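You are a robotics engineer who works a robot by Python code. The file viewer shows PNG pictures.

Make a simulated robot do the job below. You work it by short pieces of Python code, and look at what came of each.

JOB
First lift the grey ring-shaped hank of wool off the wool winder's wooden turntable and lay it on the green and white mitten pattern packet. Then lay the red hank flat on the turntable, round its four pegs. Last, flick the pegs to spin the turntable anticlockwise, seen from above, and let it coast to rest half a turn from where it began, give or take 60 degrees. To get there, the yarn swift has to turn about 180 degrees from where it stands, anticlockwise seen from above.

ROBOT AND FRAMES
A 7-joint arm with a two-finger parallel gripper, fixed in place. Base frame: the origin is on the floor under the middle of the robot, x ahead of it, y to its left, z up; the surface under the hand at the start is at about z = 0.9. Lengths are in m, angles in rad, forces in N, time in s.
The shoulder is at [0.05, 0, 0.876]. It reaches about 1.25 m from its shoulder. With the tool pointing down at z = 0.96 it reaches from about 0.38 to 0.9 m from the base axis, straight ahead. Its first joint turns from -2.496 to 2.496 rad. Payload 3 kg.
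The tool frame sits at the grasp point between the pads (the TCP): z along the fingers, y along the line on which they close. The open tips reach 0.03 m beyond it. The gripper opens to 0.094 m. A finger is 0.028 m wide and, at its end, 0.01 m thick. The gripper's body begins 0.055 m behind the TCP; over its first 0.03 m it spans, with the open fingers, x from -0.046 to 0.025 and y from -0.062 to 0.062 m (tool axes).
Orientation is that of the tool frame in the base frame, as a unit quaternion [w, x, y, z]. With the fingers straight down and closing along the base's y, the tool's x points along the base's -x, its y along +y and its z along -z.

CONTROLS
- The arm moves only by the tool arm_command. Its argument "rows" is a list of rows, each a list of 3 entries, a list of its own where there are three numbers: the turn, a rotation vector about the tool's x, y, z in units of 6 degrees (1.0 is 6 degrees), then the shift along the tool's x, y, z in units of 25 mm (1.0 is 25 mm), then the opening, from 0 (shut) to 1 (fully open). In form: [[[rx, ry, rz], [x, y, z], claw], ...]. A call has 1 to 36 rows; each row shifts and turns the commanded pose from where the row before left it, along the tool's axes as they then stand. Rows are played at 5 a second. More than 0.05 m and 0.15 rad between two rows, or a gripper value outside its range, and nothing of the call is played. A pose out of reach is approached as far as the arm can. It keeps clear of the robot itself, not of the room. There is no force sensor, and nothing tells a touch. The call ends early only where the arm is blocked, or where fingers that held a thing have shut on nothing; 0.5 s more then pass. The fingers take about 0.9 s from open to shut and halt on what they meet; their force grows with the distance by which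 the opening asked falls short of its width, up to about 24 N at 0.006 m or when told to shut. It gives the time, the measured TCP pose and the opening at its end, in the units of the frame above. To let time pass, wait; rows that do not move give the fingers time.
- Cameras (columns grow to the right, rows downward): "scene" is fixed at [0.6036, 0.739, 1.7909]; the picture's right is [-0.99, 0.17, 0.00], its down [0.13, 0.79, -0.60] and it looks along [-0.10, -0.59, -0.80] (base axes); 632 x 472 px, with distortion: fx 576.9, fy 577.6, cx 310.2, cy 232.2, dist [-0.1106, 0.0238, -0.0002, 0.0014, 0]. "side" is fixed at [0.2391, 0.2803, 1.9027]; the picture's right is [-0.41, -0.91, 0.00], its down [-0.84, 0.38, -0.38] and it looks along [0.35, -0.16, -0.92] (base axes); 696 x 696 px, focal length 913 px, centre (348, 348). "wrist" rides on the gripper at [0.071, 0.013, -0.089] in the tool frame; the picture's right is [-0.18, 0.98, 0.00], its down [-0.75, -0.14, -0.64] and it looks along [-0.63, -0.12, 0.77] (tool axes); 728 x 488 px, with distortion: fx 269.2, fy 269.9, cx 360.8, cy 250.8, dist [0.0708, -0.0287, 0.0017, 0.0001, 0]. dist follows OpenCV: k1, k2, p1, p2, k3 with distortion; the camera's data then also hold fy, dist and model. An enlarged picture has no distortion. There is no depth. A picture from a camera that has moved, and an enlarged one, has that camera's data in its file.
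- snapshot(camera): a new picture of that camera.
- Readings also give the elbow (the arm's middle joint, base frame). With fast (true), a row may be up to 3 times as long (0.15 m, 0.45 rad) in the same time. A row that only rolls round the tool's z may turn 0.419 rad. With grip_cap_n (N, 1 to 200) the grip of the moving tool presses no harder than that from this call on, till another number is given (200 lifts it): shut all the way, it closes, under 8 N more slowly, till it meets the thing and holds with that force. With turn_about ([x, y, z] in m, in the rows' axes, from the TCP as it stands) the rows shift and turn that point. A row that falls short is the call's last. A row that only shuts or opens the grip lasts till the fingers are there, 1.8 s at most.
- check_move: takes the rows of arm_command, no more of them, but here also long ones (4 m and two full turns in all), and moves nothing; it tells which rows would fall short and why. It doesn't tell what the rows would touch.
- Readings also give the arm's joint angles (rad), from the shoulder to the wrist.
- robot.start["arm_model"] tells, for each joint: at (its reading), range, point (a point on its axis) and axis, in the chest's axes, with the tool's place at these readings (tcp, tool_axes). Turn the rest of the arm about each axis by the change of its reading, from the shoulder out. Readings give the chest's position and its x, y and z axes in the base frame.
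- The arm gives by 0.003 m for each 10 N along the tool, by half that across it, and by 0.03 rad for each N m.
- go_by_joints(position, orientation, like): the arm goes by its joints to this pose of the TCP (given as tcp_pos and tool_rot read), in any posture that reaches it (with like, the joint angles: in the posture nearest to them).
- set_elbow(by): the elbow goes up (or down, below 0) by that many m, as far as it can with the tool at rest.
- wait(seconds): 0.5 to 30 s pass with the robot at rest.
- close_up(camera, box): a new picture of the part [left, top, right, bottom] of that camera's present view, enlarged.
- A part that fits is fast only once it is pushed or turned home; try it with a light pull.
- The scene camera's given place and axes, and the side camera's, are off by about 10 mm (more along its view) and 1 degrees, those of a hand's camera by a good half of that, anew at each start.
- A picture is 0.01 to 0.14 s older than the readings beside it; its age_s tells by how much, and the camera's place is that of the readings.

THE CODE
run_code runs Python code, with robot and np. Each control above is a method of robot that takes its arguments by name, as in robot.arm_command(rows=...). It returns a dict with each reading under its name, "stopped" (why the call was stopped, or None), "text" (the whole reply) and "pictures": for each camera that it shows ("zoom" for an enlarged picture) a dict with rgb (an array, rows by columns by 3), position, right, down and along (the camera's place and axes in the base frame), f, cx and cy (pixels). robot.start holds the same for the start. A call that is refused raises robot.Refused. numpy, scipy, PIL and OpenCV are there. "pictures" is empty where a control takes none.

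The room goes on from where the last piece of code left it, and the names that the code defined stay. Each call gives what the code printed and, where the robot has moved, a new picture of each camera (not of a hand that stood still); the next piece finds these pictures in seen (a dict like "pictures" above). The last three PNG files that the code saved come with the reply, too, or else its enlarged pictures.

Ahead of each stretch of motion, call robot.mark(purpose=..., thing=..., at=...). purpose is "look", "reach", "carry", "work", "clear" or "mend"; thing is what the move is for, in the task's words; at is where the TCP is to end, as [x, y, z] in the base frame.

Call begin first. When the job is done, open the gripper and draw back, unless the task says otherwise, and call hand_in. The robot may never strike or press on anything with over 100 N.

Request:
begin()

```text
The code runs in /workdir/runs/start0.
time_s: 0.0
tcp_pos: [0.3679, 0.5357, 1.2056]
tool_rot: [0.0, 0.0, 1.0, 0.0]
width: 0.0937
joint angles: [-1.04, 0.166, 0.003, 0.225, -0.005, 0.581, 1.037]
elbow: [0.2319, 0.3037, 1.4714]
chest position: [0.0002, 0.0001, 0.9614]
chest axes: [[1.0, 0.0004, 0.0], [-0.0004, 1.0, -0.0001], [0.0, 0.0001, 1.0]]
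at 0 s; pictures: scene, wrist, side
```

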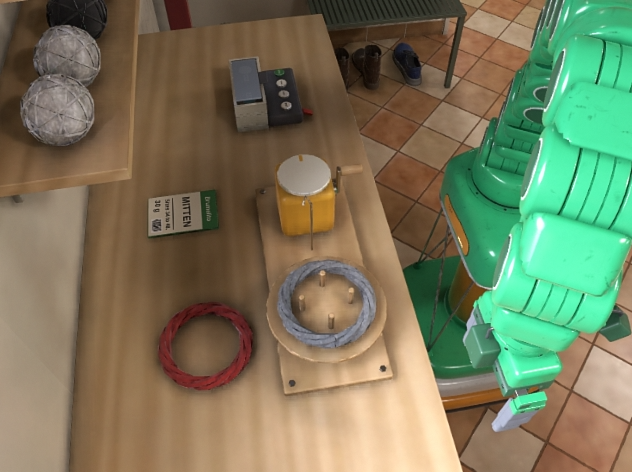

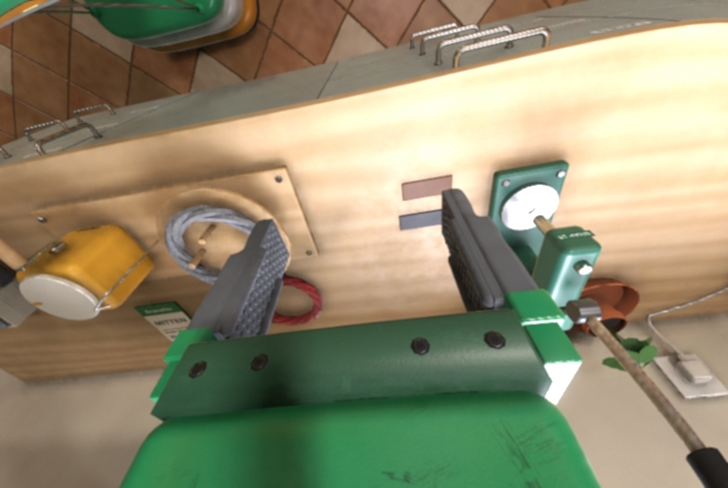

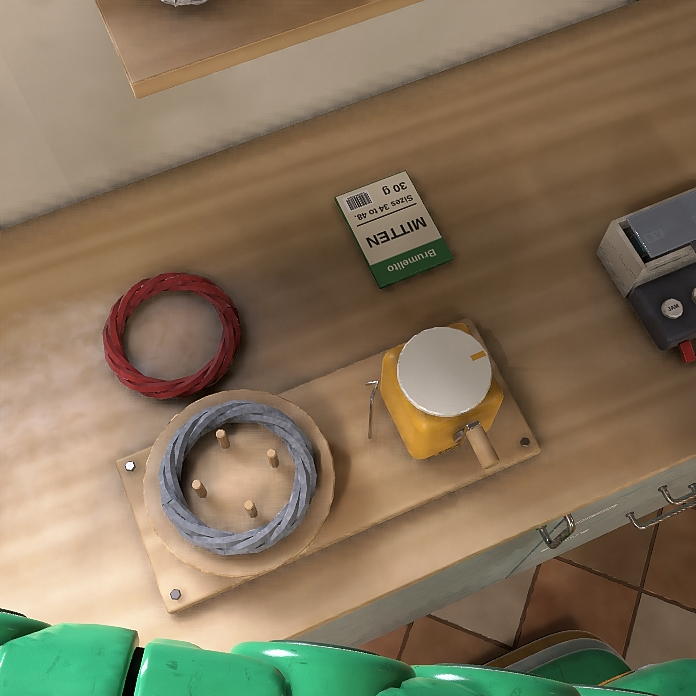

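```python
import json, pickle
from PIL import Image
S=robot.start
print(S.keys())
for k,v in S.items():
    if k not in('pictures',): print(k,v)
for c,p in S['pictures'].items():
    print(c,{k:(v if k!='rgb' else v.shape) for k,v in p.items()})
z1=robot.close_up(camera='side',box=[120,370,360,610])
print(z1['text'])
p=z1['pictures']['zoom']; print({k:(v if k!='rgb' else v.shape) for k,v in p.items()})
z2=robot.close_up(camera='scene',box=[255,240,405,400])
p=z2['pictures']['zoom']; print({k:(v if k!='rgb' else v.shape) for k,v in p.items()})
```

```text
dict_keys(['stopped', 'text', 'time_s', 'tcp_pos', 'tool_rot', 'width', 'joint angles', 'elbow', 'chest position', 'chest axes', 'pictures', 'arm_model'])
stopped None
text time_s: 0.0
tcp_pos: [0.3679, 0.5357, 1.2056]
tool_rot: [0.0, 0.0, 1.0, 0.0]
width: 0.0937
joint angles: [-1.04, 0.166, 0.003, 0.225, -0.005, 0.581, 1.037]
elbow: [0.2319, 0.3037, 1.4714]
chest position: [0.0002, 0.0001, 0.9614]
chest axes: [[1.0, 0.0004, 0.0], [-0.0004, 1.0, -0.0001], [0.0, 0.0001, 1.0]]
time_s 0.0
tcp_pos [0.3679, 0.5357, 1.2056]
tool_rot [0.0, 0.0, 1.0, 0.0]
width 0.0937
joint angles [-1.04, 0.166, 0.003, 0.225, -0.005, 0.581, 1.037]
elbow [0.2319, 0.3037, 1.4714]
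chest position [0.0002, 0.0001, 0.9614]
chest axes [[1.0, 0.0004, 0.0], [-0.0004, 1.0, -0.0001], [0.0, 0.0001, 1.0]]
arm_model {'at': [-1.04022, 0.16633, 0.00262, 0.22497, -0.00471, 0.58102, 1.03655], 'range': [[-2.46091, 2.46091], [-0.41888, 0.64577], [-0.62832, 0.62832], [-0.29671, 0.64577], [-2.86234, 2.86234], [-0.68068, 0.68068], [-3.00197, 3.00197]], 'point': [[0.05, -0.0001, -0.0848], [0.0703, 0.0346, 0.1583], [0.1101, 0.1021, 0.3019], [0.2306, 0.3042, 0.5144], [0.2716, 0.3736, 0.5284], [0.3673, 0.5355, 0.4394], [0.3673, 0.5355, 0.3794]], 'axis': [[0.0, 0.0001, -1.0], [-2.5876, 1.518, 0.0], [0.8886, 1.5148, -0.957], [-3.4449, 2.0327, 0.0186], [0.5014, 0.8481, 0.1714], [-2.5825, 1.5267, -0.0002], [0.0001, 0.0001, -1.0]], 'slides': [False, False, False, False, False, False, False], 'tcp': [0.3673, 0.5355, 0.2444], 'tool_axes': [[-1.0, -0.0003, -0.0001], [-0.0003, 1.0, 0.0001], [0.0001, 0.0001, -1.0]]}
scene {'position': array([0.6036, 0.739 , 1.7909]), 'right': array([-0.9862,  0.1656,  0.    ]), 'down': array([ 0.1321,  0.7869, -0.6028]), 'along': array([-0.0998, -0.5945, -0.7979]), 'f': 576.9, 'cx': 310.2, 'cy': 232.2, 'fy': 577.6, 'dist': array([-0.1106,  0.0238, -0.0002,  0.0014,  0.    ]), 'model': 'radial', 'age_s': 0.087, 'rgb': (472, 632, 3)}
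wrist {'position': array([0.298 , 0.5487, 1.2919]), 'right': array([ 0.1832,  0.983 , -0.0013]), 'down': array([ 0.7547, -0.1399,  0.641 ]), 'along': array([ 0.63  , -0.1185, -0.7675]), 'f': 269.2, 'cx': 360.8, 'cy': 250.8, 'fy': 269.9, 'dist': array([ 0.0708, -0.0287,  0.0017,  0.0001,  0.    ]), 'model': 'radial', 'age_s': 0.037, 'rgb': (488, 728, 3)}
side {'position': array([0.2391, 0.2803, 1.9027]), 'right': array([-0.407 , -0.9134,  0.    ]), 'down': array([-0.8445,  0.3763, -0.3812]), 'along': array([ 0.3482, -0.1551, -0.9245]), 'f': 912.7, 'cx': 348.0, 'cy': 348.0, 'age_s': 0.039, 'rgb': (696, 696, 3)}
2.90 times; it has an f, cx and cy of its own
{'position': array([0.2391, 0.2803, 1.9027]), 'right': array([-0.407 , -0.9134,  0.    ]), 'down': array([-0.8445,  0.3763, -0.3812]), 'along': array([ 0.3482, -0.1551, -0.9245]), 'f': 2646.7, 'cx': 661.2, 'cy': -63.8, 'age_s': 0.039, 'rgb': (696, 696, 3)}
{'position': array([0.6036, 0.739 , 1.7909]), 'right': array([-0.9862,  0.1656,  0.    ]), 'down': array([ 0.1321,  0.7869, -0.6028]), 'along': array([-0.0998, -0.5945, -0.7979]), 'f': 1684.0, 'cx': 257.6, 'cy': -22.8, 'age_s': 0.087, 'rgb': (472, 632, 3)}
at 0 s; pictures: 002_zoom.png, 003_zoom.png
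```

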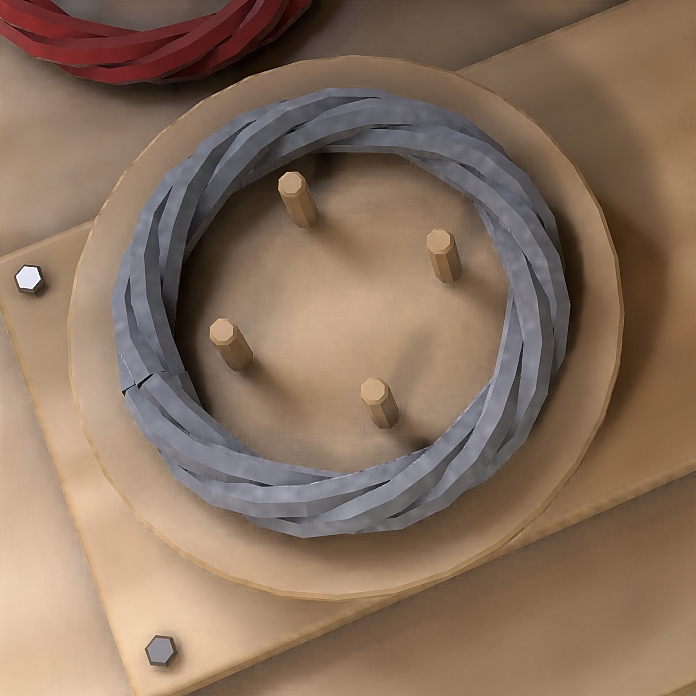

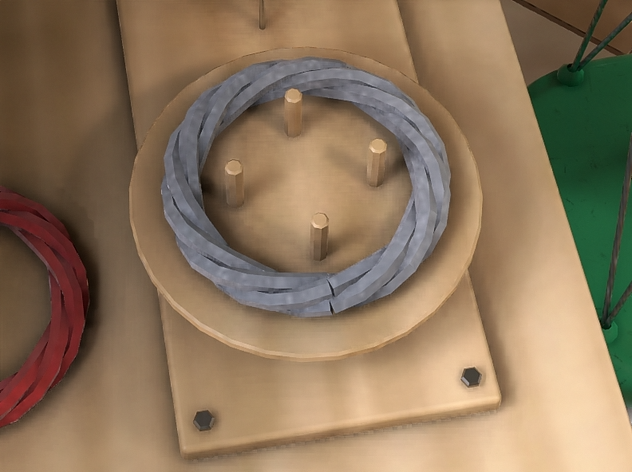

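```python
import cv2
from scipy.spatial.transform import Rotation as Rot
from scipy.optimize import least_squares
def ray(p,u,v):
    f=p['f']; fy=p.get('fy',f)
    if 'dist' in p and p['dist'] is not None:
        K=np.array([[f,0,p['cx']],[0,fy,p['cy']],[0,0,1.]])
        x,y=cv2.undistortPointsIter(np.array([[[u,v]]],float),K,np.array(p['dist'],float),None,None,(3,50,1e-9))[0,0]
    else: x,y=(u-p['cx'])/f,(v-p['cy'])/fy
    d=np.array(p['along'])+x*np.array(p['right'])+y*np.array(p['down'])
    return np.array(p['position']),d/np.linalg.norm(d)
def proj(p,P):
    P=np.atleast_2d(P)-np.array(p['position'])
    X=np.stack([P@p['right'],P@p['down'],P@p['along']],1)
    f=p['f']; fy=p.get('fy',f)
    K=np.array([[f,0,p['cx']],[0,fy,p['cy']],[0,0,1.]])
    d=np.array(p['dist'],float) if 'dist' in p else np.zeros(5)
    return cv2.projectPoints(X,np.zeros(3),np.zeros(3),K,d)[0][:,0]
def onz(p,u,v,z):
    o,d=ray(p,u,v); return o+d*(z-o[2])/d[2]
def tri(*obs):
    A=np.zeros((3,3));b=np.zeros(3);R=[]
    for p,u,v in obs:
        o,d=ray(p,u,v);M=np.eye(3)-np.outer(d,d);A+=M;b+=M@o;R.append((o,M))
    X=np.linalg.solve(A,b)
    return X,[round(float(np.linalg.norm(M@(X-o))),4) for o,M in R]
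np.set_printoptions(precision=4,suppress=True)
A=z1['pictures']['zoom'];B=z2['pictures']['zoom']
pairs={'p_far':((292,183),(233,166)),'p_right':((441,240),(293,95)),'p_near':((375,390),(377,146)),'p_left':((223,331),(320,219)),'boltfar':((28,278),(203,419)),'boltnear':((160,650),(471,376)),
'pb_far':((305,217),(235,198)),'pb_right':((447,272),(294,129)),'pb_near':((384,418),(375,179)),'pb_left':((239,361),(319,253))}
for k,(a,b) in pairs.items(): print(k,*tri((A,*a),(B,*b)))
z3=robot.close_up(camera='side',box=[80,245,260,425])
z4=robot.close_up(camera='scene',box=[140,290,275,400])
z5=robot.close_up(camera='wrist',box=[120,150,360,350])
```

```text
p_far [0.54   0.2866 1.0199] [0.001, 0.001]
p_right [0.5004 0.2469 1.0184] [0.0011, 0.0011]
p_near [0.4615 0.2867 1.0184] [0.0017, 0.0017]
p_left [0.5004 0.3264 1.0215] [0.0014, 0.0014]
boltfar [0.5729 0.3901 0.9407] [0.0015, 0.0015]
boltnear [0.4264 0.3905 0.94  ] [0.0028, 0.0028]
pb_far [0.5386 0.2867 0.9851] [0.0017, 0.0017]
pb_right [0.4991 0.2479 0.9842] [0.0015, 0.0015]
pb_near [0.4602 0.2874 0.9839] [0.0023, 0.0023]
pb_left [0.4994 0.3267 0.9841] [0.0019, 0.0019]
at 0 s; pictures: 004_zoom.png, 005_zoom.png, 006_zoom.png
```

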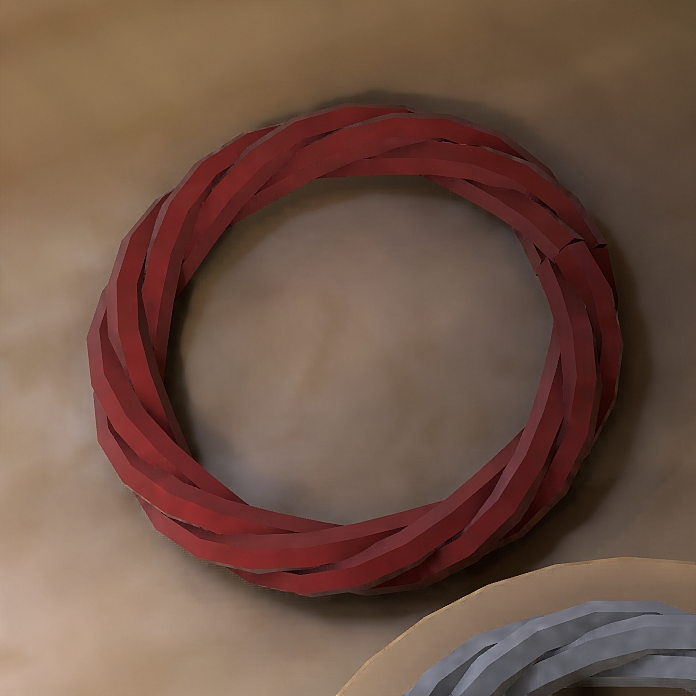

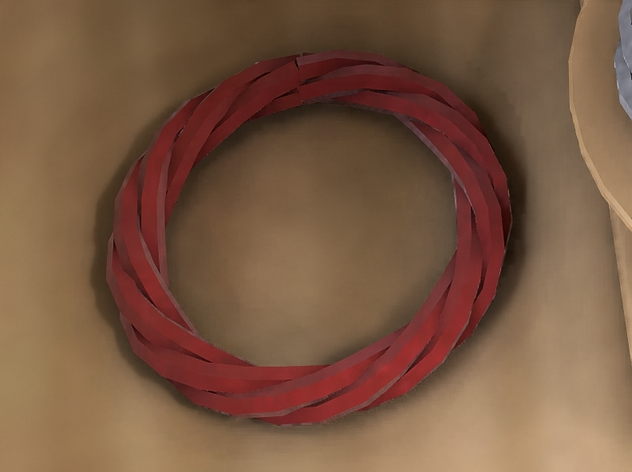

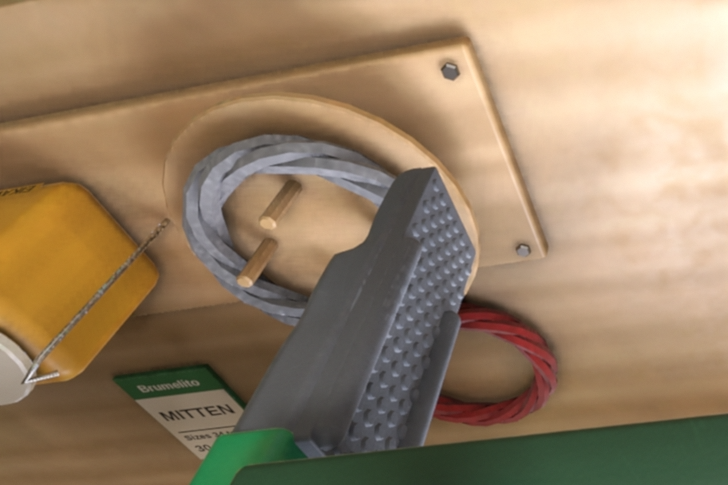

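```python
z6=robot.close_up(camera='side',box=[310,140,480,310])
z7=robot.close_up(camera='scene',box=[130,165,260,260])
z8=robot.close_up(camera='side',box=[350,300,560,510])
```

```text
at 0 s; pictures: 007_zoom.png, 008_zoom.png, 009_zoom.png
```

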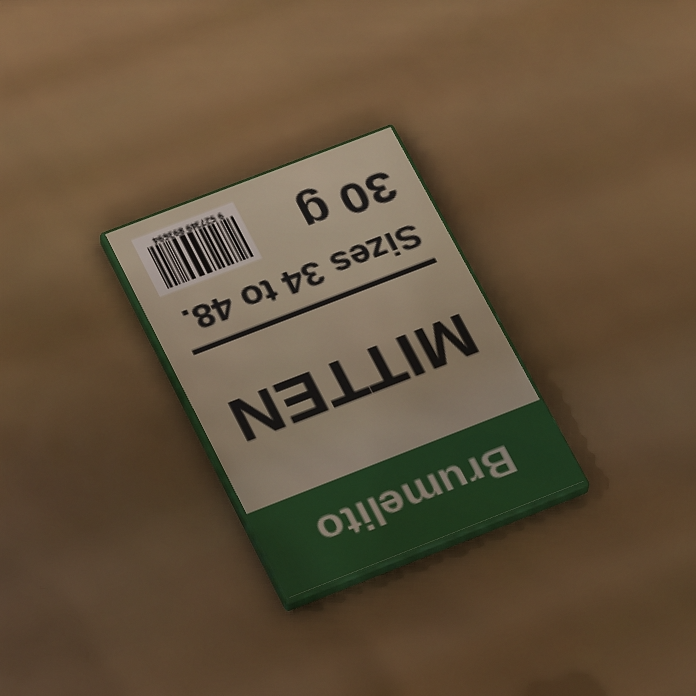

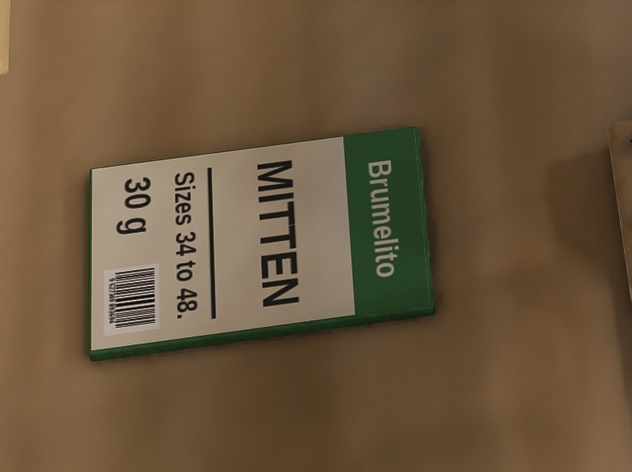

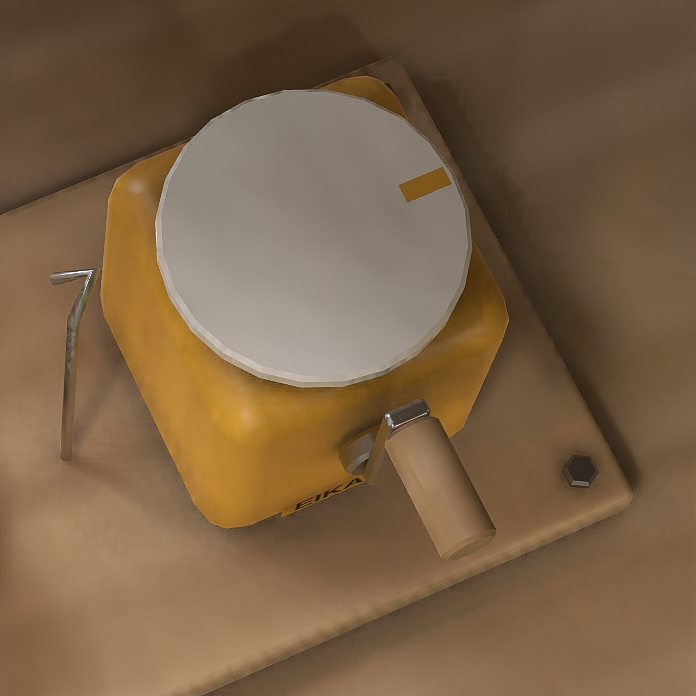

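```python
z9=robot.close_up(camera='scene',box=[235,140,395,260])
z10=robot.close_up(camera='scene',box=[440,290,620,440])
z11=robot.close_up(camera='wrist',box=[0,190,220,350])
```

```text
at 0 s; pictures: 010_zoom.png, 011_zoom.png, 012_zoom.png
```

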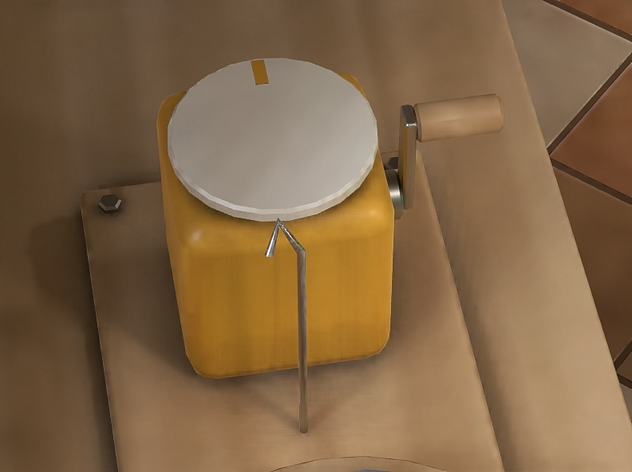

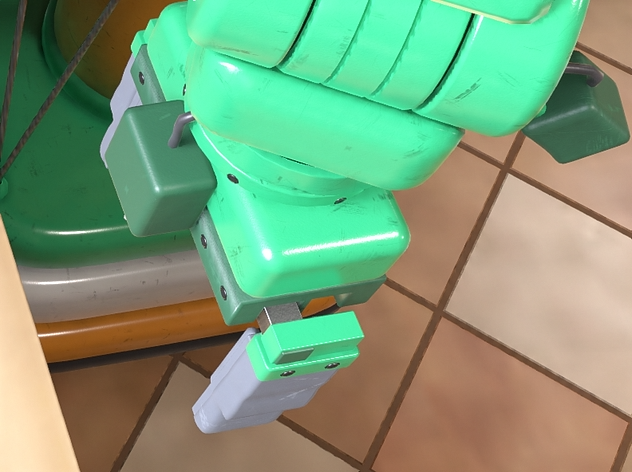

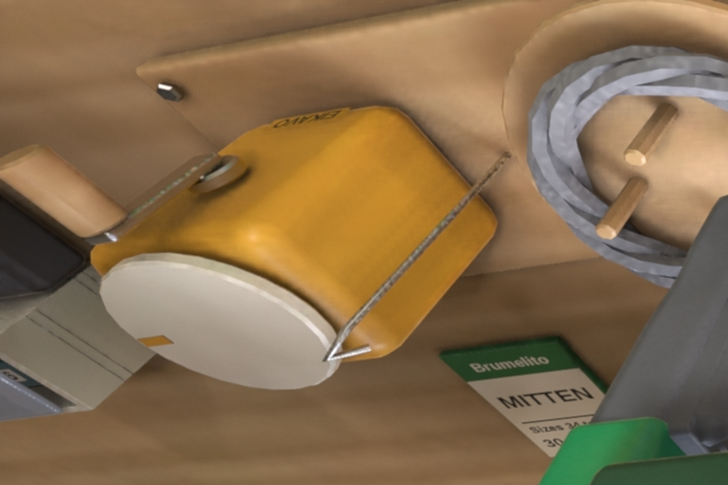

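```python
Z=lambda z:z['pictures']['zoom']
views={'A':('side',A),'B':('scene',B),'W1':('wrist',Z(z5)),'W2':('wrist',Z(z11)),'s6':('side',Z(z6)),'c7':('scene',Z(z7)),'s8':('side',Z(z8)),'c9':('scene',Z(z9)),'s3':('side',Z(z3)),'c4':('scene',Z(z4)),
 's0':('side',S['pictures']['side']),'c0':('scene',S['pictures']['scene']),'w0':('wrist',S['pictures']['wrist'])}
obs={'boltnear':{'A':(160,650),'B':(471,376),'W1':(450,72)},
'boltfar':{'A':(28,278),'B':(203,419),'W1':(523,250)},
'p_near':{'A':(375,390),'B':(377,146),'W1':(267,222),'W2':(635,157)},
'p_right':{'A':(441,240),'B':(293,95),'W1':(245,282),'W2':(606,231)},
'p_far':{'A':(292,183),'B':(233,166)},'p_left':{'A':(223,331),'B':(320,219)},
'wirebase':{'s8':(66,458),'c9':(303,430),'W2':(507,155)},
'wireapex':{'s8':(94,272),'c9':(279,221),'W2':(328,358)},
'wireend':{'s8':(52,277),'c9':(269,255),'W2':(370,349)},
'mark':{'s8':(426,184),'c9':(260,72),'W2':(154,341)},
'boltnr':{'s8':(581,469),'W2':(166,92)},
'pk_gw_r':{'s6':(540,399),'c7':(343,136),'W2':(467,382)},
'pk_g_r':{'s6':(586,481),'c7':(416,127),'W2':(441,354)},
'pk_g_l':{'s6':(288,598),'c7':(432,307),'W2':(557,338)},
'pk_w_r':{'s6':(391,127),'c7':(92,169)},'pk_w_l':{'s6':(105,235),'c7':(91,350)},
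'pk_gw_l':{'s6':(247,514),'c7':(355,314)},
'shelf':{'s0':(136,97),'c0':(131,178)},
}
levels=[['boltnear','boltfar','boltnr'],['p_near','p_right','p_far','p_left'],['pk_gw_r','pk_g_r','pk_g_l','pk_w_r','pk_w_l','pk_gw_l']]
cams=['side','scene','wrist']
def corr(p,c):
    R=np.stack([p['right'],p['down'],p['along']],1)
    u,_,vt=np.linalg.svd(R);R=u@vt
    R2=R@Rot.from_rotvec(c[3:]).as_matrix()
    q=dict(p);q['position']=np.array(p['position'])+R@c[:3]
    q['right'],q['down'],q['along']=R2.T
    return q
known={}
def bundle():
    names=list(obs)
    X0=[known[n][0] if n in known else tri(*[(views[v][1],*uv) for v,uv in obs[n].items()])[0] for n in names]
    sig={'side':[.006,.006,.012,.01,.01,.01],'scene':[.006,.006,.012,.01,.01,.01],'wrist':[.0035,.0035,.006,.006,.006,.006]}
    def res(x,verb=False):
        C={c:x[6*i:6*i+6] for i,c in enumerate(cams)};X=dict(zip(names,x[18:].reshape(-1,3)))
        V={v:corr(p,C[c]) for v,(c,p) in views.items()}
        r=[C[c]/sig[c] for c in cams]
        for n in names:
            es={}
            for v,uv in obs[n].items():
                s=max(1.0,V[v]['f']*(0.003 if views[v][0]=='wrist' else 0.0006))
                e=proj(V[v],X[n])[0]-uv; r.append(e/s); es[v]=np.round(e,1).tolist()
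            if n in known: r.append((X[n]-known[n][0])/known[n][1])
            if verb: print(n,X[n],es)
        for L in levels:
            z=np.array([X[n][2] for n in L]); r.append((z-z.mean())/0.0005)
        return np.concatenate(r)
    s=least_squares(res,np.r_[np.zeros(18),np.ravel(X0)],loss='soft_l1',f_scale=2.0,x_scale=0.01)
    res(s.x,True)
    cov=np.linalg.inv(s.jac.T@s.jac); print('sd',np.sqrt(np.diag(cov))[18:21])
    C={c:s.x[6*i:6*i+6] for i,c in enumerate(cams)}; print(C)
    return C,dict(zip(names,s.x[18:].reshape(-1,3)))
C,X=bundle()
```

```text
boltnear [0.4418 0.3911 0.918 ] {'A': [0.2, 0.2], 'B': [-0.3, 0.1], 'W1': [0.0, -0.5]}
boltfar [0.5906 0.391  0.9178] {'A': [-0.1, -0.2], 'B': [0.2, -0.1], 'W1': [0.5, 0.6]}
p_near [0.4768 0.2866 1.0016] {'A': [-0.5, -0.0], 'B': [0.2, -0.6], 'W1': [0.6, 0.4], 'W2': [-0.1, -0.3]}
p_right [0.5164 0.2468 1.0017] {'A': [-0.6, 0.0], 'B': [-0.2, -0.2], 'W1': [-0.6, -0.9], 'W2': [-0.5, 0.1]}
p_far [0.5563 0.2864 1.0017] {'A': [0.1, -0.1], 'B': [0.1, 0.1]}
p_left [0.5161 0.3262 1.0019] {'A': [0.8, 0.5], 'B': [-0.4, 0.5]}
wirebase [0.5157 0.1378 0.9134] {'s8': [-0.2, -2.1], 'c9': [1.1, -0.0], 'W2': [0.9, -2.6]}
wireapex [0.5242 0.128  1.0565] {'s8': [0.1, -0.5], 'c9': [0.2, 0.6], 'W2': [-1.1, 0.2]}
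wireend [0.5304 0.1385 1.0479] {'s8': [0.1, 0.2], 'c9': [-0.2, 0.2], 'W2': [-0.5, 0.3]}
mark [0.5161 0.0208 1.0366] {'s8': [-0.0, -0.1], 'c9': [0.3, -0.4], 'W2': [1.0, -0.2]}
boltnr [ 0.4415 -0.0161  0.9179] {'s8': [0.1, 0.3], 'W2': [0.2, 1.0]}
pk_gw_r [ 0.717  -0.0502  0.902 ] {'s6': [0.4, -0.3], 'c7': [-0.0, 0.3], 'W2': [0.7, -1.7]}
pk_g_r [ 0.6861 -0.0503  0.9019] {'s6': [0.1, 0.9], 'c7': [-0.5, 0.1], 'W2': [-1.0, 1.3]}
pk_g_l [0.6861 0.0472 0.9019] {'s6': [-0.4, 2.3], 'c7': [-1.1, -0.7], 'W2': [-0.7, 2.0]}
pk_w_r [ 0.8226 -0.0501  0.9019] {'s6': [-0.4, -0.4], 'c7': [0.3, -0.2]}
pk_w_l [0.8226 0.0465 0.9019] {'s6': [0.0, -0.7], 'c7': [0.4, 0.2]}
pk_gw_l [0.7168 0.0462 0.902 ] {'s6': [0.5, -0.1], 'c7': [-0.0, 0.5]}
shelf [0.7564 0.2465 1.2768] {'s0': [-0.0, 0.2], 'c0': [-0.3, -0.2]}
sd [0.006  0.0046 0.0109]
{'side': array([-0.0026, -0.0012,  0.0219,  0.0079, -0.0043, -0.0042]), 'scene': array([-0.0075,  0.0034, -0.0066, -0.0085, -0.008 ,  0.0018]), 'wrist': array([-0.002 , -0.0017, -0.0141, -0.0012, -0.0043,  0.001 ])}
at 0 s; pictures: none, as the robot has not moved
```

```python
V={v:corr(p,C[c]) for v,(c,p) in views.items()}
print(Z(z5)['position'],Z(z5)['along'])
def ringfit(data,x0,fixz=None):
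    th=np.linspace(0,2*np.pi,720,endpoint=False)
    def res(x):
        z=x[2] if fixz is None else fixz
        P=np.stack([x[0]+x[3]*np.cos(th),x[1]+x[3]*np.sin(th),np.full_like(th,z)],1)
        r=[]
        for v,pts in data.items():
            for uv in pts:
                o,d=ray(V[v],*uv); D=P-o; dist=np.linalg.norm(D-np.outer(D@d,d),axis=1).min()
                r.append(dist-x[4])
        return np.array(r)
    s=least_squares(res,x0,diff_step=1e-4);return s.x,np.std(s.fun)
greyd={'A':[(113,310),(150,200),(240,117),(350,88),(480,130),(553,220),(570,315),(525,440),(430,512),(320,537),(200,495),(135,420),(177,310),(200,238),(320,153),(400,156),(477,205),(510,290),(492,382),(430,449),(340,472),(255,455),(200,405)],
'B':[(163,200),(185,115),(240,68),(310,57),(390,85),(440,140),(450,195),(420,270),(330,316),(240,303),(180,250),(202,195),(225,125),(320,96),(385,125),(412,190),(385,247),(320,273),(250,262)]}
redd={'s3':[(88,345),(122,240),(200,160),(360,105),(500,135),(590,215),(622,345),(590,450),(480,555),(320,596),(170,542),(98,440),(168,360),(185,290),(240,222),(370,176),(480,207),(540,280),(553,340),(522,430),(440,502),(330,524),(240,502),(185,440)],
'c4':[(107,265),(135,160),(210,92),(320,53),(430,78),(490,140),(511,215),(480,320),(400,392),(290,423),(180,398),(125,335),(167,260),(205,157),(320,103),(400,120),(452,175),(456,240),(410,322),(320,367),(250,365),(195,332)]}
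print(ringfit(greyd,[0.516,0.286,0.977,0.073,0.011]))
print(ringfit(redd,[0.72,0.31,0.905,0.073,0.011]))
for k,(a,b) in pairs.items(): print(k,*tri((V['A'],*a),(V['B'],*b)))
z12=robot.close_up(camera='wrist',box=[170,200,340,360])
z13=robot.close_up(camera='wrist',box=[410,170,580,330])
R0=Rot.from_quat([0,1,0,0]).as_matrix();T0=np.array(S['tcp_pos'])
for z,s in((z12,-1),(z13,1)):
    for pt in([0.014,s*0.04685,0.03],[-0.014,s*0.04685,0.03],[0.014,s*0.05685,0.03]):
        print(pt,proj(Z(z),T0+R0@pt),proj(corr(Z(z),C['wrist']),T0+R0@pt))
```

```text
[0.298  0.5487 1.2919] [ 0.63   -0.1185 -0.7675]
(array([0.516 , 0.2864, 0.9737, 0.0697, 0.0107]), np.float64(0.0006042321714473076))
(array([0.7248, 0.2967, 0.9075, 0.0694, 0.0107]), np.float64(0.0008035034112036145))
p_far [0.5563 0.2864 1.0018] [0.0, 0.0]
p_right [0.5164 0.2466 1.0013] [0.0001, 0.0001]
p_near [0.4769 0.2865 1.0009] [0.0, 0.0]
p_left [0.5161 0.3264 1.0028] [0.0001, 0.0001]
boltfar [0.5907 0.391  0.9176] [0.0001, 0.0001]
boltnear [0.4418 0.3912 0.9183] [0.0001, 0.0001]
pb_far [0.5554 0.2866 0.966 ] [0.0006, 0.0006]
pb_right [0.5154 0.2477 0.9662] [0.0002, 0.0002]
pb_near [0.476  0.2872 0.9654] [0.0004, 0.0004]
pb_left [0.5155 0.3268 0.9644] [0.0002, 0.0002]
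[0.014, -0.04685, 0.03] [[376.2041   4.4137]] [[420.6911  27.8503]]
[-0.014, -0.04685, 0.03] [[440.5927 139.2803]] [[475.1494 148.2463]]
[0.014, -0.05685, 0.03] [[317.7209  14.4687]] [[367.6683  36.8191]]
[0.014, 0.04685, 0.03] [[262.9279  -8.8036]] [[247.4654  26.4113]]
[-0.014, 0.04685, 0.03] [[255.3692 149.975 ]] [[242.9295 166.4303]]
[0.014, 0.05685, 0.03] [[333.9304 -21.011 ]] [[310.9906  15.666 ]]
at 0 s; pictures: 013_zoom.png, 014_zoom.png
```

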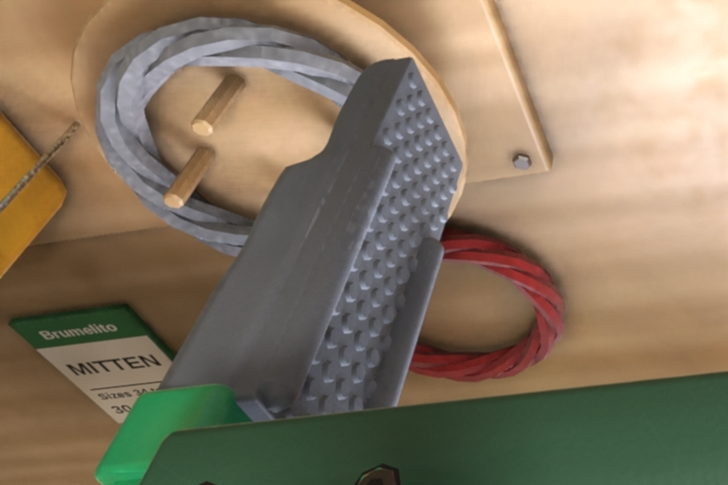

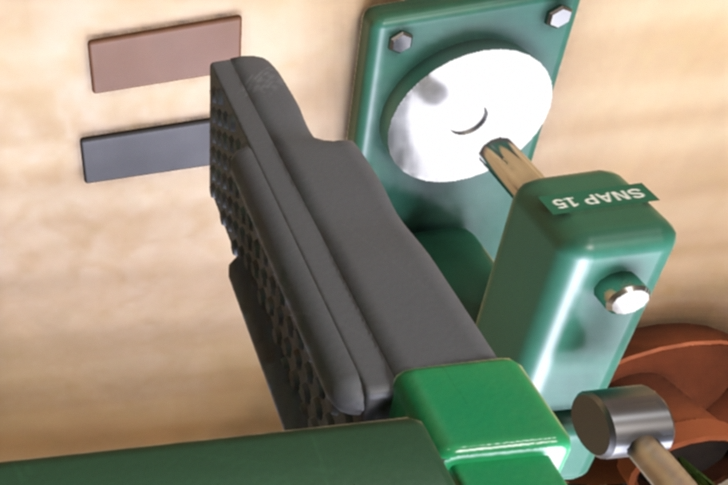

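```python
views['W3']=('wrist',Z(z12));views['W4']=('wrist',Z(z13))
for n,v,uv,pt in [('tL1','W3',(412,58),[0.012,-0.04685,0.03]),('tL2','W3',(463,165),[-0.012,-0.04685,0.03]),('tR1','W4',(212,62),[0.012,0.04685,0.03]),('tR2','W4',(211,192),[-0.012,0.04685,0.03])]:
    obs[n]={v:uv};known[n]=(T0+R0@np.array(pt),np.array([0.003,0.002,0.002]))
C,X=bundle()
V={v:corr(p,C[c]) for v,(c,p) in views.items()}
print(ringfit(greyd,[0.516,0.286,0.977,0.073,0.011]))
print(ringfit(redd,[0.72,0.31,0.905,0.073,0.011]))
from scipy.interpolate import CubicSpline, PchipInterpolator
def Rdown(yaw): return Rot.from_euler('z',yaw,degrees=True)*Rot.from_quat([0,1,0,0])
def qrot(q): return Rot.from_quat([q[1],q[2],q[3],q[0]])
cmd={'p':T0.copy(),'R':Rdown(0),'yaw':0.,'g':1.0}
def torows(poses):
    p,R=cmd['p'],cmd['R'];rows=[]
    for P,Q,g in poses:
        rv=(R.inv()*Q).as_rotvec(); sh=R.inv().apply(np.array(P)-p)
        rows.append([(np.degrees(rv)/6).tolist(),(sh/0.025).tolist(),float(np.clip(g,0,1))]);p,R=np.array(P),Q
    return rows
def path(wps,n=None,vmax=0.2):
    # wps: (x,y,z,yaw,grip); smooth path with eased ends
    W=np.array([[*cmd['p'],cmd['yaw'],cmd['g']]]+[list(w) for w in wps],float)
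    d=np.maximum(np.linalg.norm(np.diff(W[:,:3],axis=0),axis=1),np.abs(np.radians(np.diff(W[:,3])))*0.33)
    s=np.r_[0,np.cumsum(np.maximum(d,1e-4))];f=PchipInterpolator(s,W)
    if n is None: n=max(3,int(np.ceil(s[-1]/(vmax*0.2)))+2)
    w=np.ones(n);k=min(2,n//2)
    for i in range(k): w[i]=w[-1-i]=(i+1)/(k+1)
    Q=f(np.cumsum(w)/w.sum()*s[-1]);Q[-1]=W[-1]
    return [(q[:3],Rdown(q[3]),q[4]) for q in Q],W[-1,3]
def play(poses,yaw=None,**kw):
    r=robot.arm_command(rows=torows(poses),**kw)
    cmd['p'],cmd['R'],cmd['g']=np.array(poses[-1][0]),poses[-1][1],poses[-1][2]
    if yaw is not None: cmd['yaw']=yaw
    print(r['text']);print('cmd',cmd['p'],'err',np.array(r['tcp_pos'])-cmd['p'],np.degrees((qrot(r['tool_rot'])*cmd['R'].inv()).as_rotvec()))
    return r
u135=np.array([-1,1])/np.sqrt(2)
gp=np.array([0.516,0.2864])+0.0697*u135; pk=np.array([0.754,-0.002])+0.0697*u135; rp=np.array([0.725,0.297])+0.0697*u135
print(gp,pk,rp)
ps=[([*gp,1.09],Rdown(45),.55),([*gp,0.995],Rdown(45),.55),([*gp,1.07],Rdown(45),.55),([*pk,1.03],Rdown(45),.55),([*pk,0.935],Rdown(45),.55),([*pk,1.0],Rdown(45),.55),([*rp,1.0],Rdown(45),.55),([*rp,0.928],Rdown(45),.55),([*rp,1.07],Rdown(45),.55),([*gp,1.07],Rdown(45),.55)]
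print(robot.check_move(rows=torows(ps))['text'])
```

```text
boltnear [0.4374 0.3951 0.9167] {'A': [0.3, 0.3], 'B': [-0.3, 0.2], 'W1': [-0.0, -0.4]}
boltfar [0.587  0.3951 0.9166] {'A': [-0.1, -0.3], 'B': [0.3, -0.1], 'W1': [0.4, 0.6]}
p_near [0.4728 0.2899 1.0007] {'A': [-0.5, 0.0], 'B': [0.1, -0.5], 'W1': [0.6, 0.4], 'W2': [-0.1, -0.2]}
p_right [0.5126 0.2499 1.0007] {'A': [-0.6, 0.0], 'B': [-0.2, -0.2], 'W1': [-0.6, -0.9], 'W2': [-0.5, 0.2]}
p_far [0.5527 0.2897 1.0008] {'A': [0.0, -0.2], 'B': [0.1, 0.0]}
p_left [0.5123 0.3297 1.001 ] {'A': [0.8, 0.5], 'B': [-0.4, 0.5]}
wirebase [0.5117 0.1406 0.9121] {'s8': [-0.2, -2.0], 'c9': [1.1, -0.1], 'W2': [0.8, -2.6]}
wireapex [0.5205 0.1304 1.0558] {'s8': [0.1, -0.4], 'c9': [0.1, 0.5], 'W2': [-1.0, 0.1]}
wireend [0.5268 0.141  1.0472] {'s8': [0.0, 0.2], 'c9': [-0.2, 0.1], 'W2': [-0.4, 0.3]}
mark [0.5124 0.0228 1.0358] {'s8': [-0.0, -0.0], 'c9': [0.2, -0.4], 'W2': [1.1, -0.2]}
boltnr [ 0.4372 -0.0141  0.9166] {'s8': [0.1, 0.3], 'W2': [0.1, 1.2]}
pk_gw_r [ 0.7138 -0.0481  0.9003] {'s6': [0.4, -0.3], 'c7': [-0.1, 0.3], 'W2': [0.5, -1.8]}
pk_g_r [ 0.6829 -0.0482  0.9002] {'s6': [0.1, 0.9], 'c7': [-0.6, 0.1], 'W2': [-1.1, 1.2]}
pk_g_l [0.6829 0.0497 0.9001] {'s6': [-0.3, 2.3], 'c7': [-1.1, -0.6], 'W2': [-0.8, 1.9]}
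pk_w_r [ 0.8199 -0.0478  0.9001] {'s6': [-0.5, -0.5], 'c7': [0.4, -0.3]}
pk_w_l [0.8199 0.0491 0.9002] {'s6': [-0.1, -0.8], 'c7': [0.5, 0.2]}
pk_gw_l [0.7138 0.0488 0.9003] {'s6': [0.5, -0.1], 'c7': [-0.0, 0.5]}
shelf [0.7545 0.2491 1.2766] {'s0': [-0.0, 0.2], 'c0': [-0.2, -0.2]}
tL1 [0.3552 0.4887 1.1755] {'W3': [0.1, 0.1]}
tL2 [0.3812 0.489  1.1759] {'W3': [-0.1, -0.2]}
tR1 [0.3551 0.5819 1.1753] {'W4': [0.2, 0.1]}
tR2 [0.3821 0.5817 1.1761] {'W4': [0.2, -0.3]}
sd [0.0037 0.003  0.0074]
{'side': array([-0.0022,  0.0006,  0.0167,  0.0053, -0.0057, -0.0044]), 'scene': array([-0.0055,  0.0046, -0.0122, -0.0095, -0.0058,  0.0005]), 'wrist': array([ 0.0014, -0.0051, -0.0191,  0.0002, -0.0031,  0.0011])}
(array([0.5122, 0.2897, 0.9727, 0.0701, 0.0108]), np.float64(0.0006024320708601346))
(array([0.7218, 0.3003, 0.906 , 0.0698, 0.0108]), np.float64(0.0008120442916682763))
[0.4667 0.3357] [0.7047 0.0473] [0.6757 0.3463]
every row is in reach
at 0 s; pictures: scene, wrist, side
```

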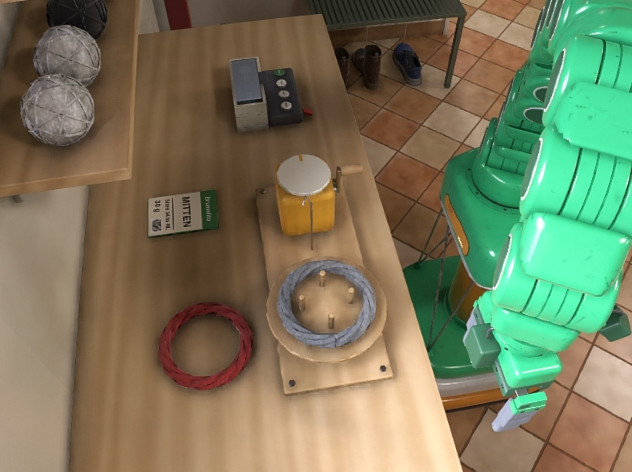

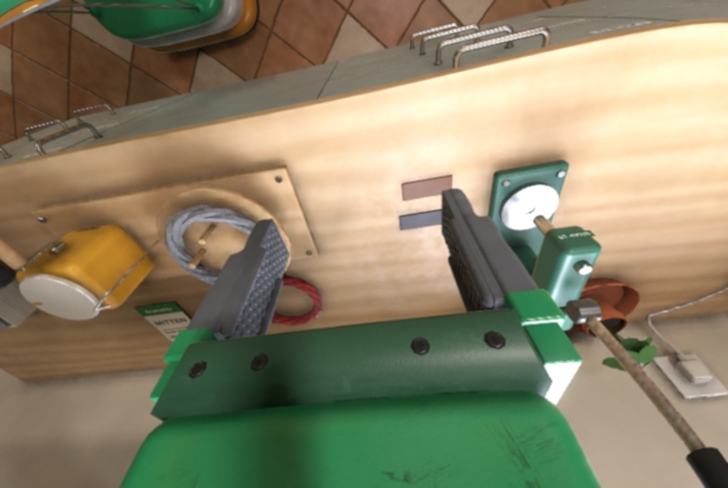

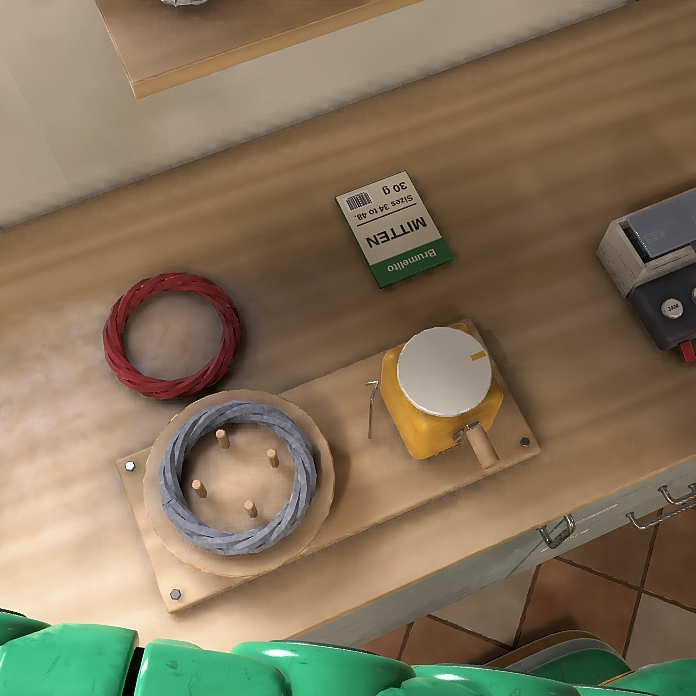

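```python
gp=np.array([0.5125,0.2895])+0.070*u135
robot.mark(purpose='reach',thing='grey hank of wool',at=[float(gp[0]),float(gp[1]),0.995])
ps,y=path([(gp[0]-0.012,gp[1]+0.025,1.115,42,0.6),(*gp,1.065,45,0.55)],vmax=0.2)
r1=play(ps,y)
```

```text
time_s: 2.5
tcp_pos: [0.4614, 0.3398, 1.0657]
tool_rot: [0.0, -0.383, 0.924, -0.001]
width: 0.0518
joint angles: [-0.859, 0.094, 0.178, 0.415, -0.368, 0.401, 0.105]
elbow: [0.3153, 0.1633, 1.4467]
joints allow a turn about the tool's z of: [3.491, -3.316]
chest position: [0.0002, 0.0001, 0.9614]
chest axes: [[1.0, 0.0004, -0.0001], [-0.0004, 1.0, -0.0001], [0.0001, 0.0001, 1.0]]
cmd [0.463 0.339 1.065] err [-0.0016  0.0008  0.0007] [-0.1058 -0.0438  0.0282]
at 2 s; pictures: scene, wrist, side
```

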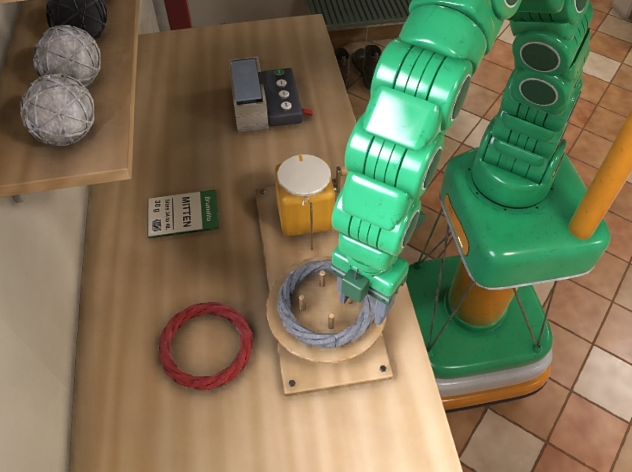

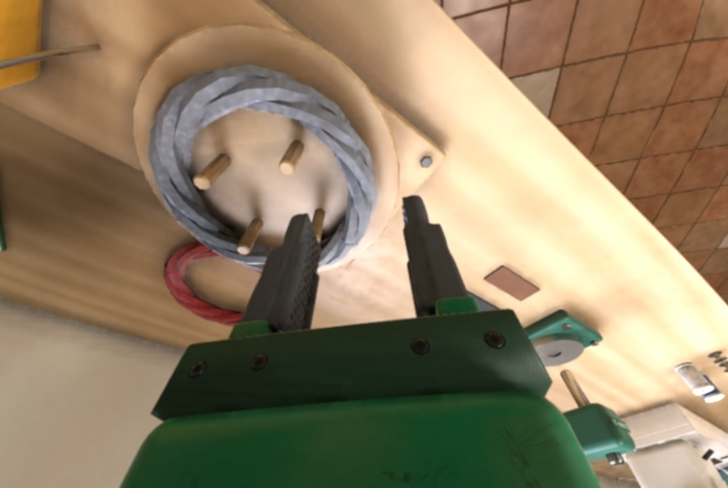

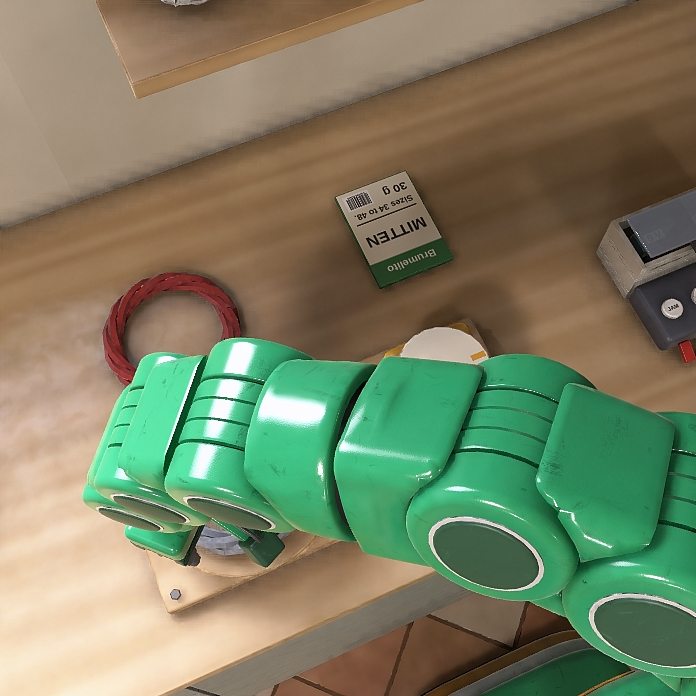

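```python
z14=robot.close_up(camera='wrist',box=[130,50,460,280])
z15=robot.close_up(camera='scene',box=[280,250,410,350])
z16=robot.close_up(camera='wrist',box=[20,10,170,110])
print(Z(z14)['position'], qrot(r1['tool_rot']).inv().apply(Z(z14)['position']-np.array(r1['tcp_pos'])))
w=corr(Z(z14),C['wrist'])
for n in ['p_near','p_right','p_far','p_left','boltnear']: print(n,proj(w,X[n]))
print(proj(corr(Z(z16),C['wrist']),X['wirebase']))
for pt in ([-.013,.0259,.03],[-.013,-.0259,.03],[-.013,.0359,.03],[.013,.0359,.03]):
    print(pt,proj(corr(Z(z15),C['scene']),np.array(r1['tcp_pos'])+qrot(r1['tool_rot']).apply(pt)))
```

```text
[0.4043 0.2974 1.1517] [ 0.0704  0.0103 -0.086 ]
p_near [[340.8505 242.3995]]
p_right [[162.1468 275.4113]]
p_far [[247.4279 418.1672]]
p_left [[398.4557 395.1204]]
boltnear [[641.4408 231.0957]]
[[407.6318 199.3803]]
[-0.013, 0.0259, 0.03] [[463.3483 329.4047]]
[-0.013, -0.0259, 0.03] [[325.8872 245.6278]]
[-0.013, 0.0359, 0.03] [[490.5588 345.9883]]
[0.013, 0.0359, 0.03] [[533.2295 286.1809]]
at 2 s; pictures: 019_zoom.png, 020_zoom.png, 021_zoom.png
```

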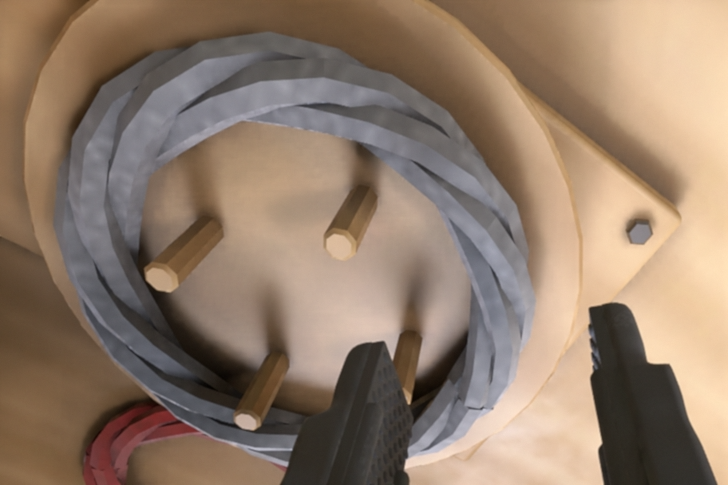

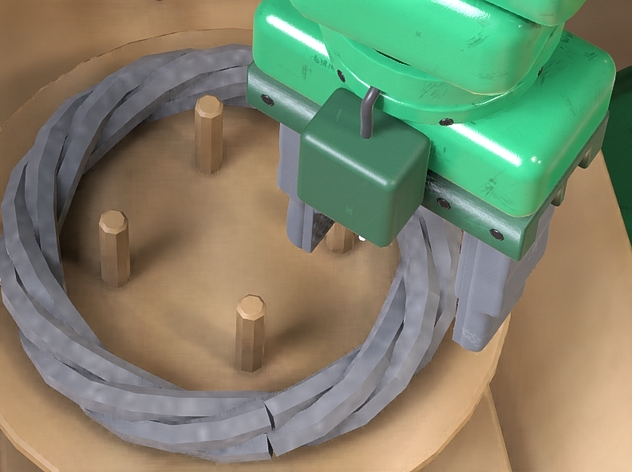

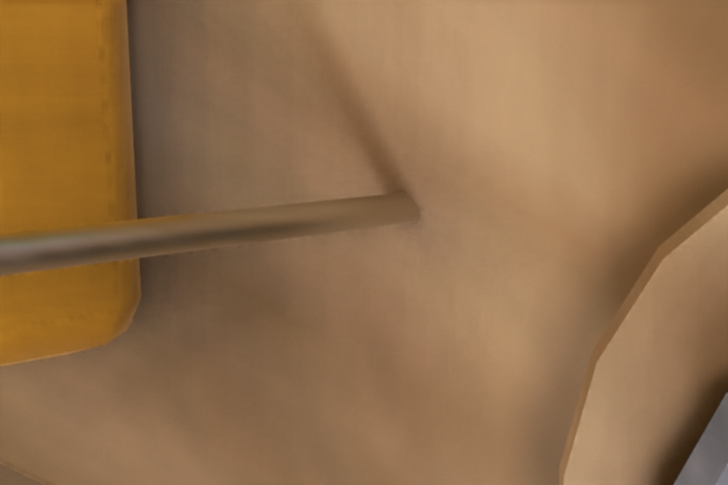

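```python
views['W5']=('wrist',Z(z14));views['c15']=('scene',Z(z15));views['W6']=('wrist',Z(z16))
obs['p_near']['W5']=(340,245);obs['p_right']['W5']=(161,277);obs['p_far']['W5']=(247,421);obs['boltnear']['W5']=(640,232)
obs['p_right']['c15']=(209,105);obs['p_far']['c15']=(113,221);obs['p_left']['c15']=(251,305)
obs['wirebase']['W6']=(408,206)
T1=np.array(r1['tcp_pos']);R1=qrot(r1['tool_rot'])
for n,v,uv,pt in [('u1','c15',(453,338),[-.013,.0259,.03]),('u2','c15',(312,252),[-.013,-.0259,.03]),('u3','W5',(383,341),[.013,-.0259,.03]),('u4','W5',(589,308),[.013,.0259,.03])]:
    obs[n]={v:uv};known[n]=(T1+R1.apply(pt),np.array([0.002,0.002,0.002]))
C,X=bundle()
V={v:corr(p,C[c]) for v,(c,p) in views.items()}
greyd['W5']=[(55,210),(75,125),(150,55),(270,32),(400,78),(500,180),(535,295),(500,405),(140,235),(158,167),(245,121),(340,138),(435,205),(471,290),(462,355)]
G=ringfit(greyd,[0.516,0.286,0.977,0.073,0.011]);print(G)
Rr=ringfit(redd,[0.72,0.31,0.905,0.073,0.011]);print(Rr)
print(tri((V['A'],384,418),(V['B'],375,179),(V['W5'],364,197)),tri((V['A'],447,272),(V['B'],294,129),(V['W5'],209,229)))
rim={'A':[(68,330),(100,210),(200,90),(350,55),(500,98),(600,205),(622,320),(580,455),(470,560),(330,594),(180,547),(95,445)],'B':[(131,190),(165,95),(300,47),(440,105),(482,200),(440,305),(320,355),(190,315)],'W5':[(27,150),(45,60),(520,82),(578,230),(560,350)]}
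def circfit(data,x0):
    def res(x): return [np.linalg.norm(onz(V[v],*uv,x[2])[:2]-x[:2])-x[3] for v,p in data.items() for uv in p]
    s=least_squares(res,x0,loss='soft_l1',f_scale=0.001);return s.x,np.std(s.fun)
print(circfit(rim,[.51,.29,.96,.1]))
```

```text
boltnear [0.4361 0.3952 0.9187] {'A': [0.4, 0.1], 'B': [-0.4, 0.2], 'W1': [-0.6, -0.2], 'W5': [0.7, 0.2]}
boltfar [0.5861 0.3951 0.9186] {'A': [0.0, -0.3], 'B': [0.3, 0.0], 'W1': [0.1, 0.7]}
p_near [0.4714 0.2899 1.0031] {'A': [-0.6, 0.1], 'B': [0.2, -0.4], 'W1': [0.2, 0.7], 'W2': [-0.7, 0.2], 'W5': [0.0, -0.0]}
p_right [0.5112 0.2497 1.0032] {'A': [-0.3, 0.2], 'B': [0.0, -0.2], 'W1': [-1.2, -0.8], 'W2': [-1.3, 0.3], 'W5': [0.4, 0.4], 'c15': [-0.6, 0.2]}
p_far [0.5515 0.2897 1.0034] {'A': [-0.4, -0.0], 'B': [0.2, 0.3], 'W5': [0.4, -0.8], 'c15': [-0.7, -0.9]}
p_left [0.5111 0.3297 1.0035] {'A': [1.0, 0.3], 'B': [-0.4, 0.4], 'c15': [0.1, 0.4]}
wirebase [0.5105 0.1401 0.9144] {'s8': [-0.7, -2.1], 'c9': [1.0, 0.1], 'W2': [1.0, -2.3], 'W6': [-0.4, -1.0]}
wireapex [0.519  0.13   1.0585] {'s8': [0.1, -0.4], 'c9': [0.1, 0.6], 'W2': [-1.2, 0.3]}
wireend [0.5253 0.1406 1.0498] {'s8': [0.1, 0.2], 'c9': [-0.2, 0.2], 'W2': [-0.6, 0.4]}
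mark [0.5108 0.0221 1.0386] {'s8': [-0.0, 0.0], 'c9': [0.2, -0.5], 'W2': [1.3, -0.1]}
boltnr [ 0.4355 -0.0151  0.9187] {'s8': [0.4, 0.4], 'W2': [0.9, 1.1]}
pk_gw_r [ 0.7128 -0.0494  0.9029] {'s6': [0.4, -0.3], 'c7': [-0.0, 0.2], 'W2': [1.0, -2.0]}
pk_g_r [ 0.6817 -0.0494  0.9028] {'s6': [0.1, 0.9], 'c7': [-0.6, 0.0], 'W2': [-0.7, 1.1]}
pk_g_l [0.6819 0.0487 0.9027] {'s6': [-0.4, 2.2], 'c7': [-1.1, -0.7], 'W2': [-0.6, 1.9]}
pk_w_r [ 0.8192 -0.0493  0.9027] {'s6': [-0.5, -0.5], 'c7': [0.4, -0.3]}
pk_w_l [0.8192 0.048  0.9028] {'s6': [-0.0, -0.8], 'c7': [0.5, 0.2]}
pk_gw_l [0.7128 0.0477 0.9028] {'s6': [0.5, -0.1], 'c7': [-0.0, 0.4]}
shelf [0.7533 0.2491 1.2802] {'s0': [-0.0, 0.2], 'c0': [-0.2, -0.1]}
tL1 [0.3551 0.4889 1.1754] {'W3': [-0.0, 0.1]}
tL2 [0.3815 0.4893 1.1759] {'W3': [-0.2, -0.2]}
tR1 [0.3547 0.5839 1.1756] {'W4': [-0.3, 0.2]}
tR2 [0.3821 0.5835 1.1766] {'W4': [-0.3, -0.3]}
u1 [0.454  0.3682 1.0349] {'c15': [0.3, -0.3]}
u2 [0.4919 0.3307 1.0354] {'c15': [0.5, -0.1]}
u3 [0.4719 0.3099 1.0363] {'W5': [0.5, -0.0]}
u4 [0.4346 0.348  1.0355] {'W5': [0.2, -0.0]}
sd [0.001  0.0009 0.002 ]
{'side': array([-0.0024,  0.0016,  0.0114,  0.0065, -0.0044, -0.0036]), 'scene': array([-0.0038,  0.003 , -0.0163, -0.009 , -0.0062,  0.002 ]), 'wrist': array([ 0.0031, -0.0052, -0.0221, -0.001 , -0.0058,  0.0012])}
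(array([0.5109, 0.2897, 0.9755, 0.0702, 0.0109]), np.float64(0.0006276796250605802))
(array([0.7211, 0.2999, 0.9083, 0.0699, 0.0108]), np.float64(0.0008087541480657026))
(array([0.4705, 0.2901, 0.9661]), [0.0007, 0.0003, 0.0005]) (array([0.5102, 0.2503, 0.9674]), [0.0004, 0.0001, 0.0004])
(array([0.5114, 0.2897, 0.9635, 0.099 ]), np.float64(0.0014691290683516234))
at 2 s; pictures: none, as the robot has not moved
```

```python
ps,y=path([(0.4627,0.3388,0.9978,45,0.55)],vmax=0.1)
ps+= [(ps[-1][0],ps[-1][1],0.55),(ps[-1][0],ps[-1][1],0.0)]
r2=play(ps,y)
z=robot.close_up(camera='scene',box=[270,260,420,375])
```

```text
time_s: 4.8
tcp_pos: [0.4623, 0.3387, 0.9964]
tool_rot: [0.0, -0.383, 0.924, -0.001]
width: 0.02
joint angles: [-0.817, 0.115, 0.166, 0.45, -0.37, 0.335, 0.12]
elbow: [0.3366, 0.1799, 1.4129]
joints allow a turn about the tool's z of: [3.491, -3.316]
chest position: [0.0002, 0.0001, 0.9614]
chest axes: [[1.0, 0.0004, -0.0001], [-0.0004, 1.0, -0.0001], [0.0001, 0.0001, 1.0]]
cmd [0.4627 0.3388 0.9978] err [-0.0004 -0.0001 -0.0014] [-0.1058 -0.0438  0.0282]
at 5 s; pictures: scene, wrist, side, 023_zoom.png
```

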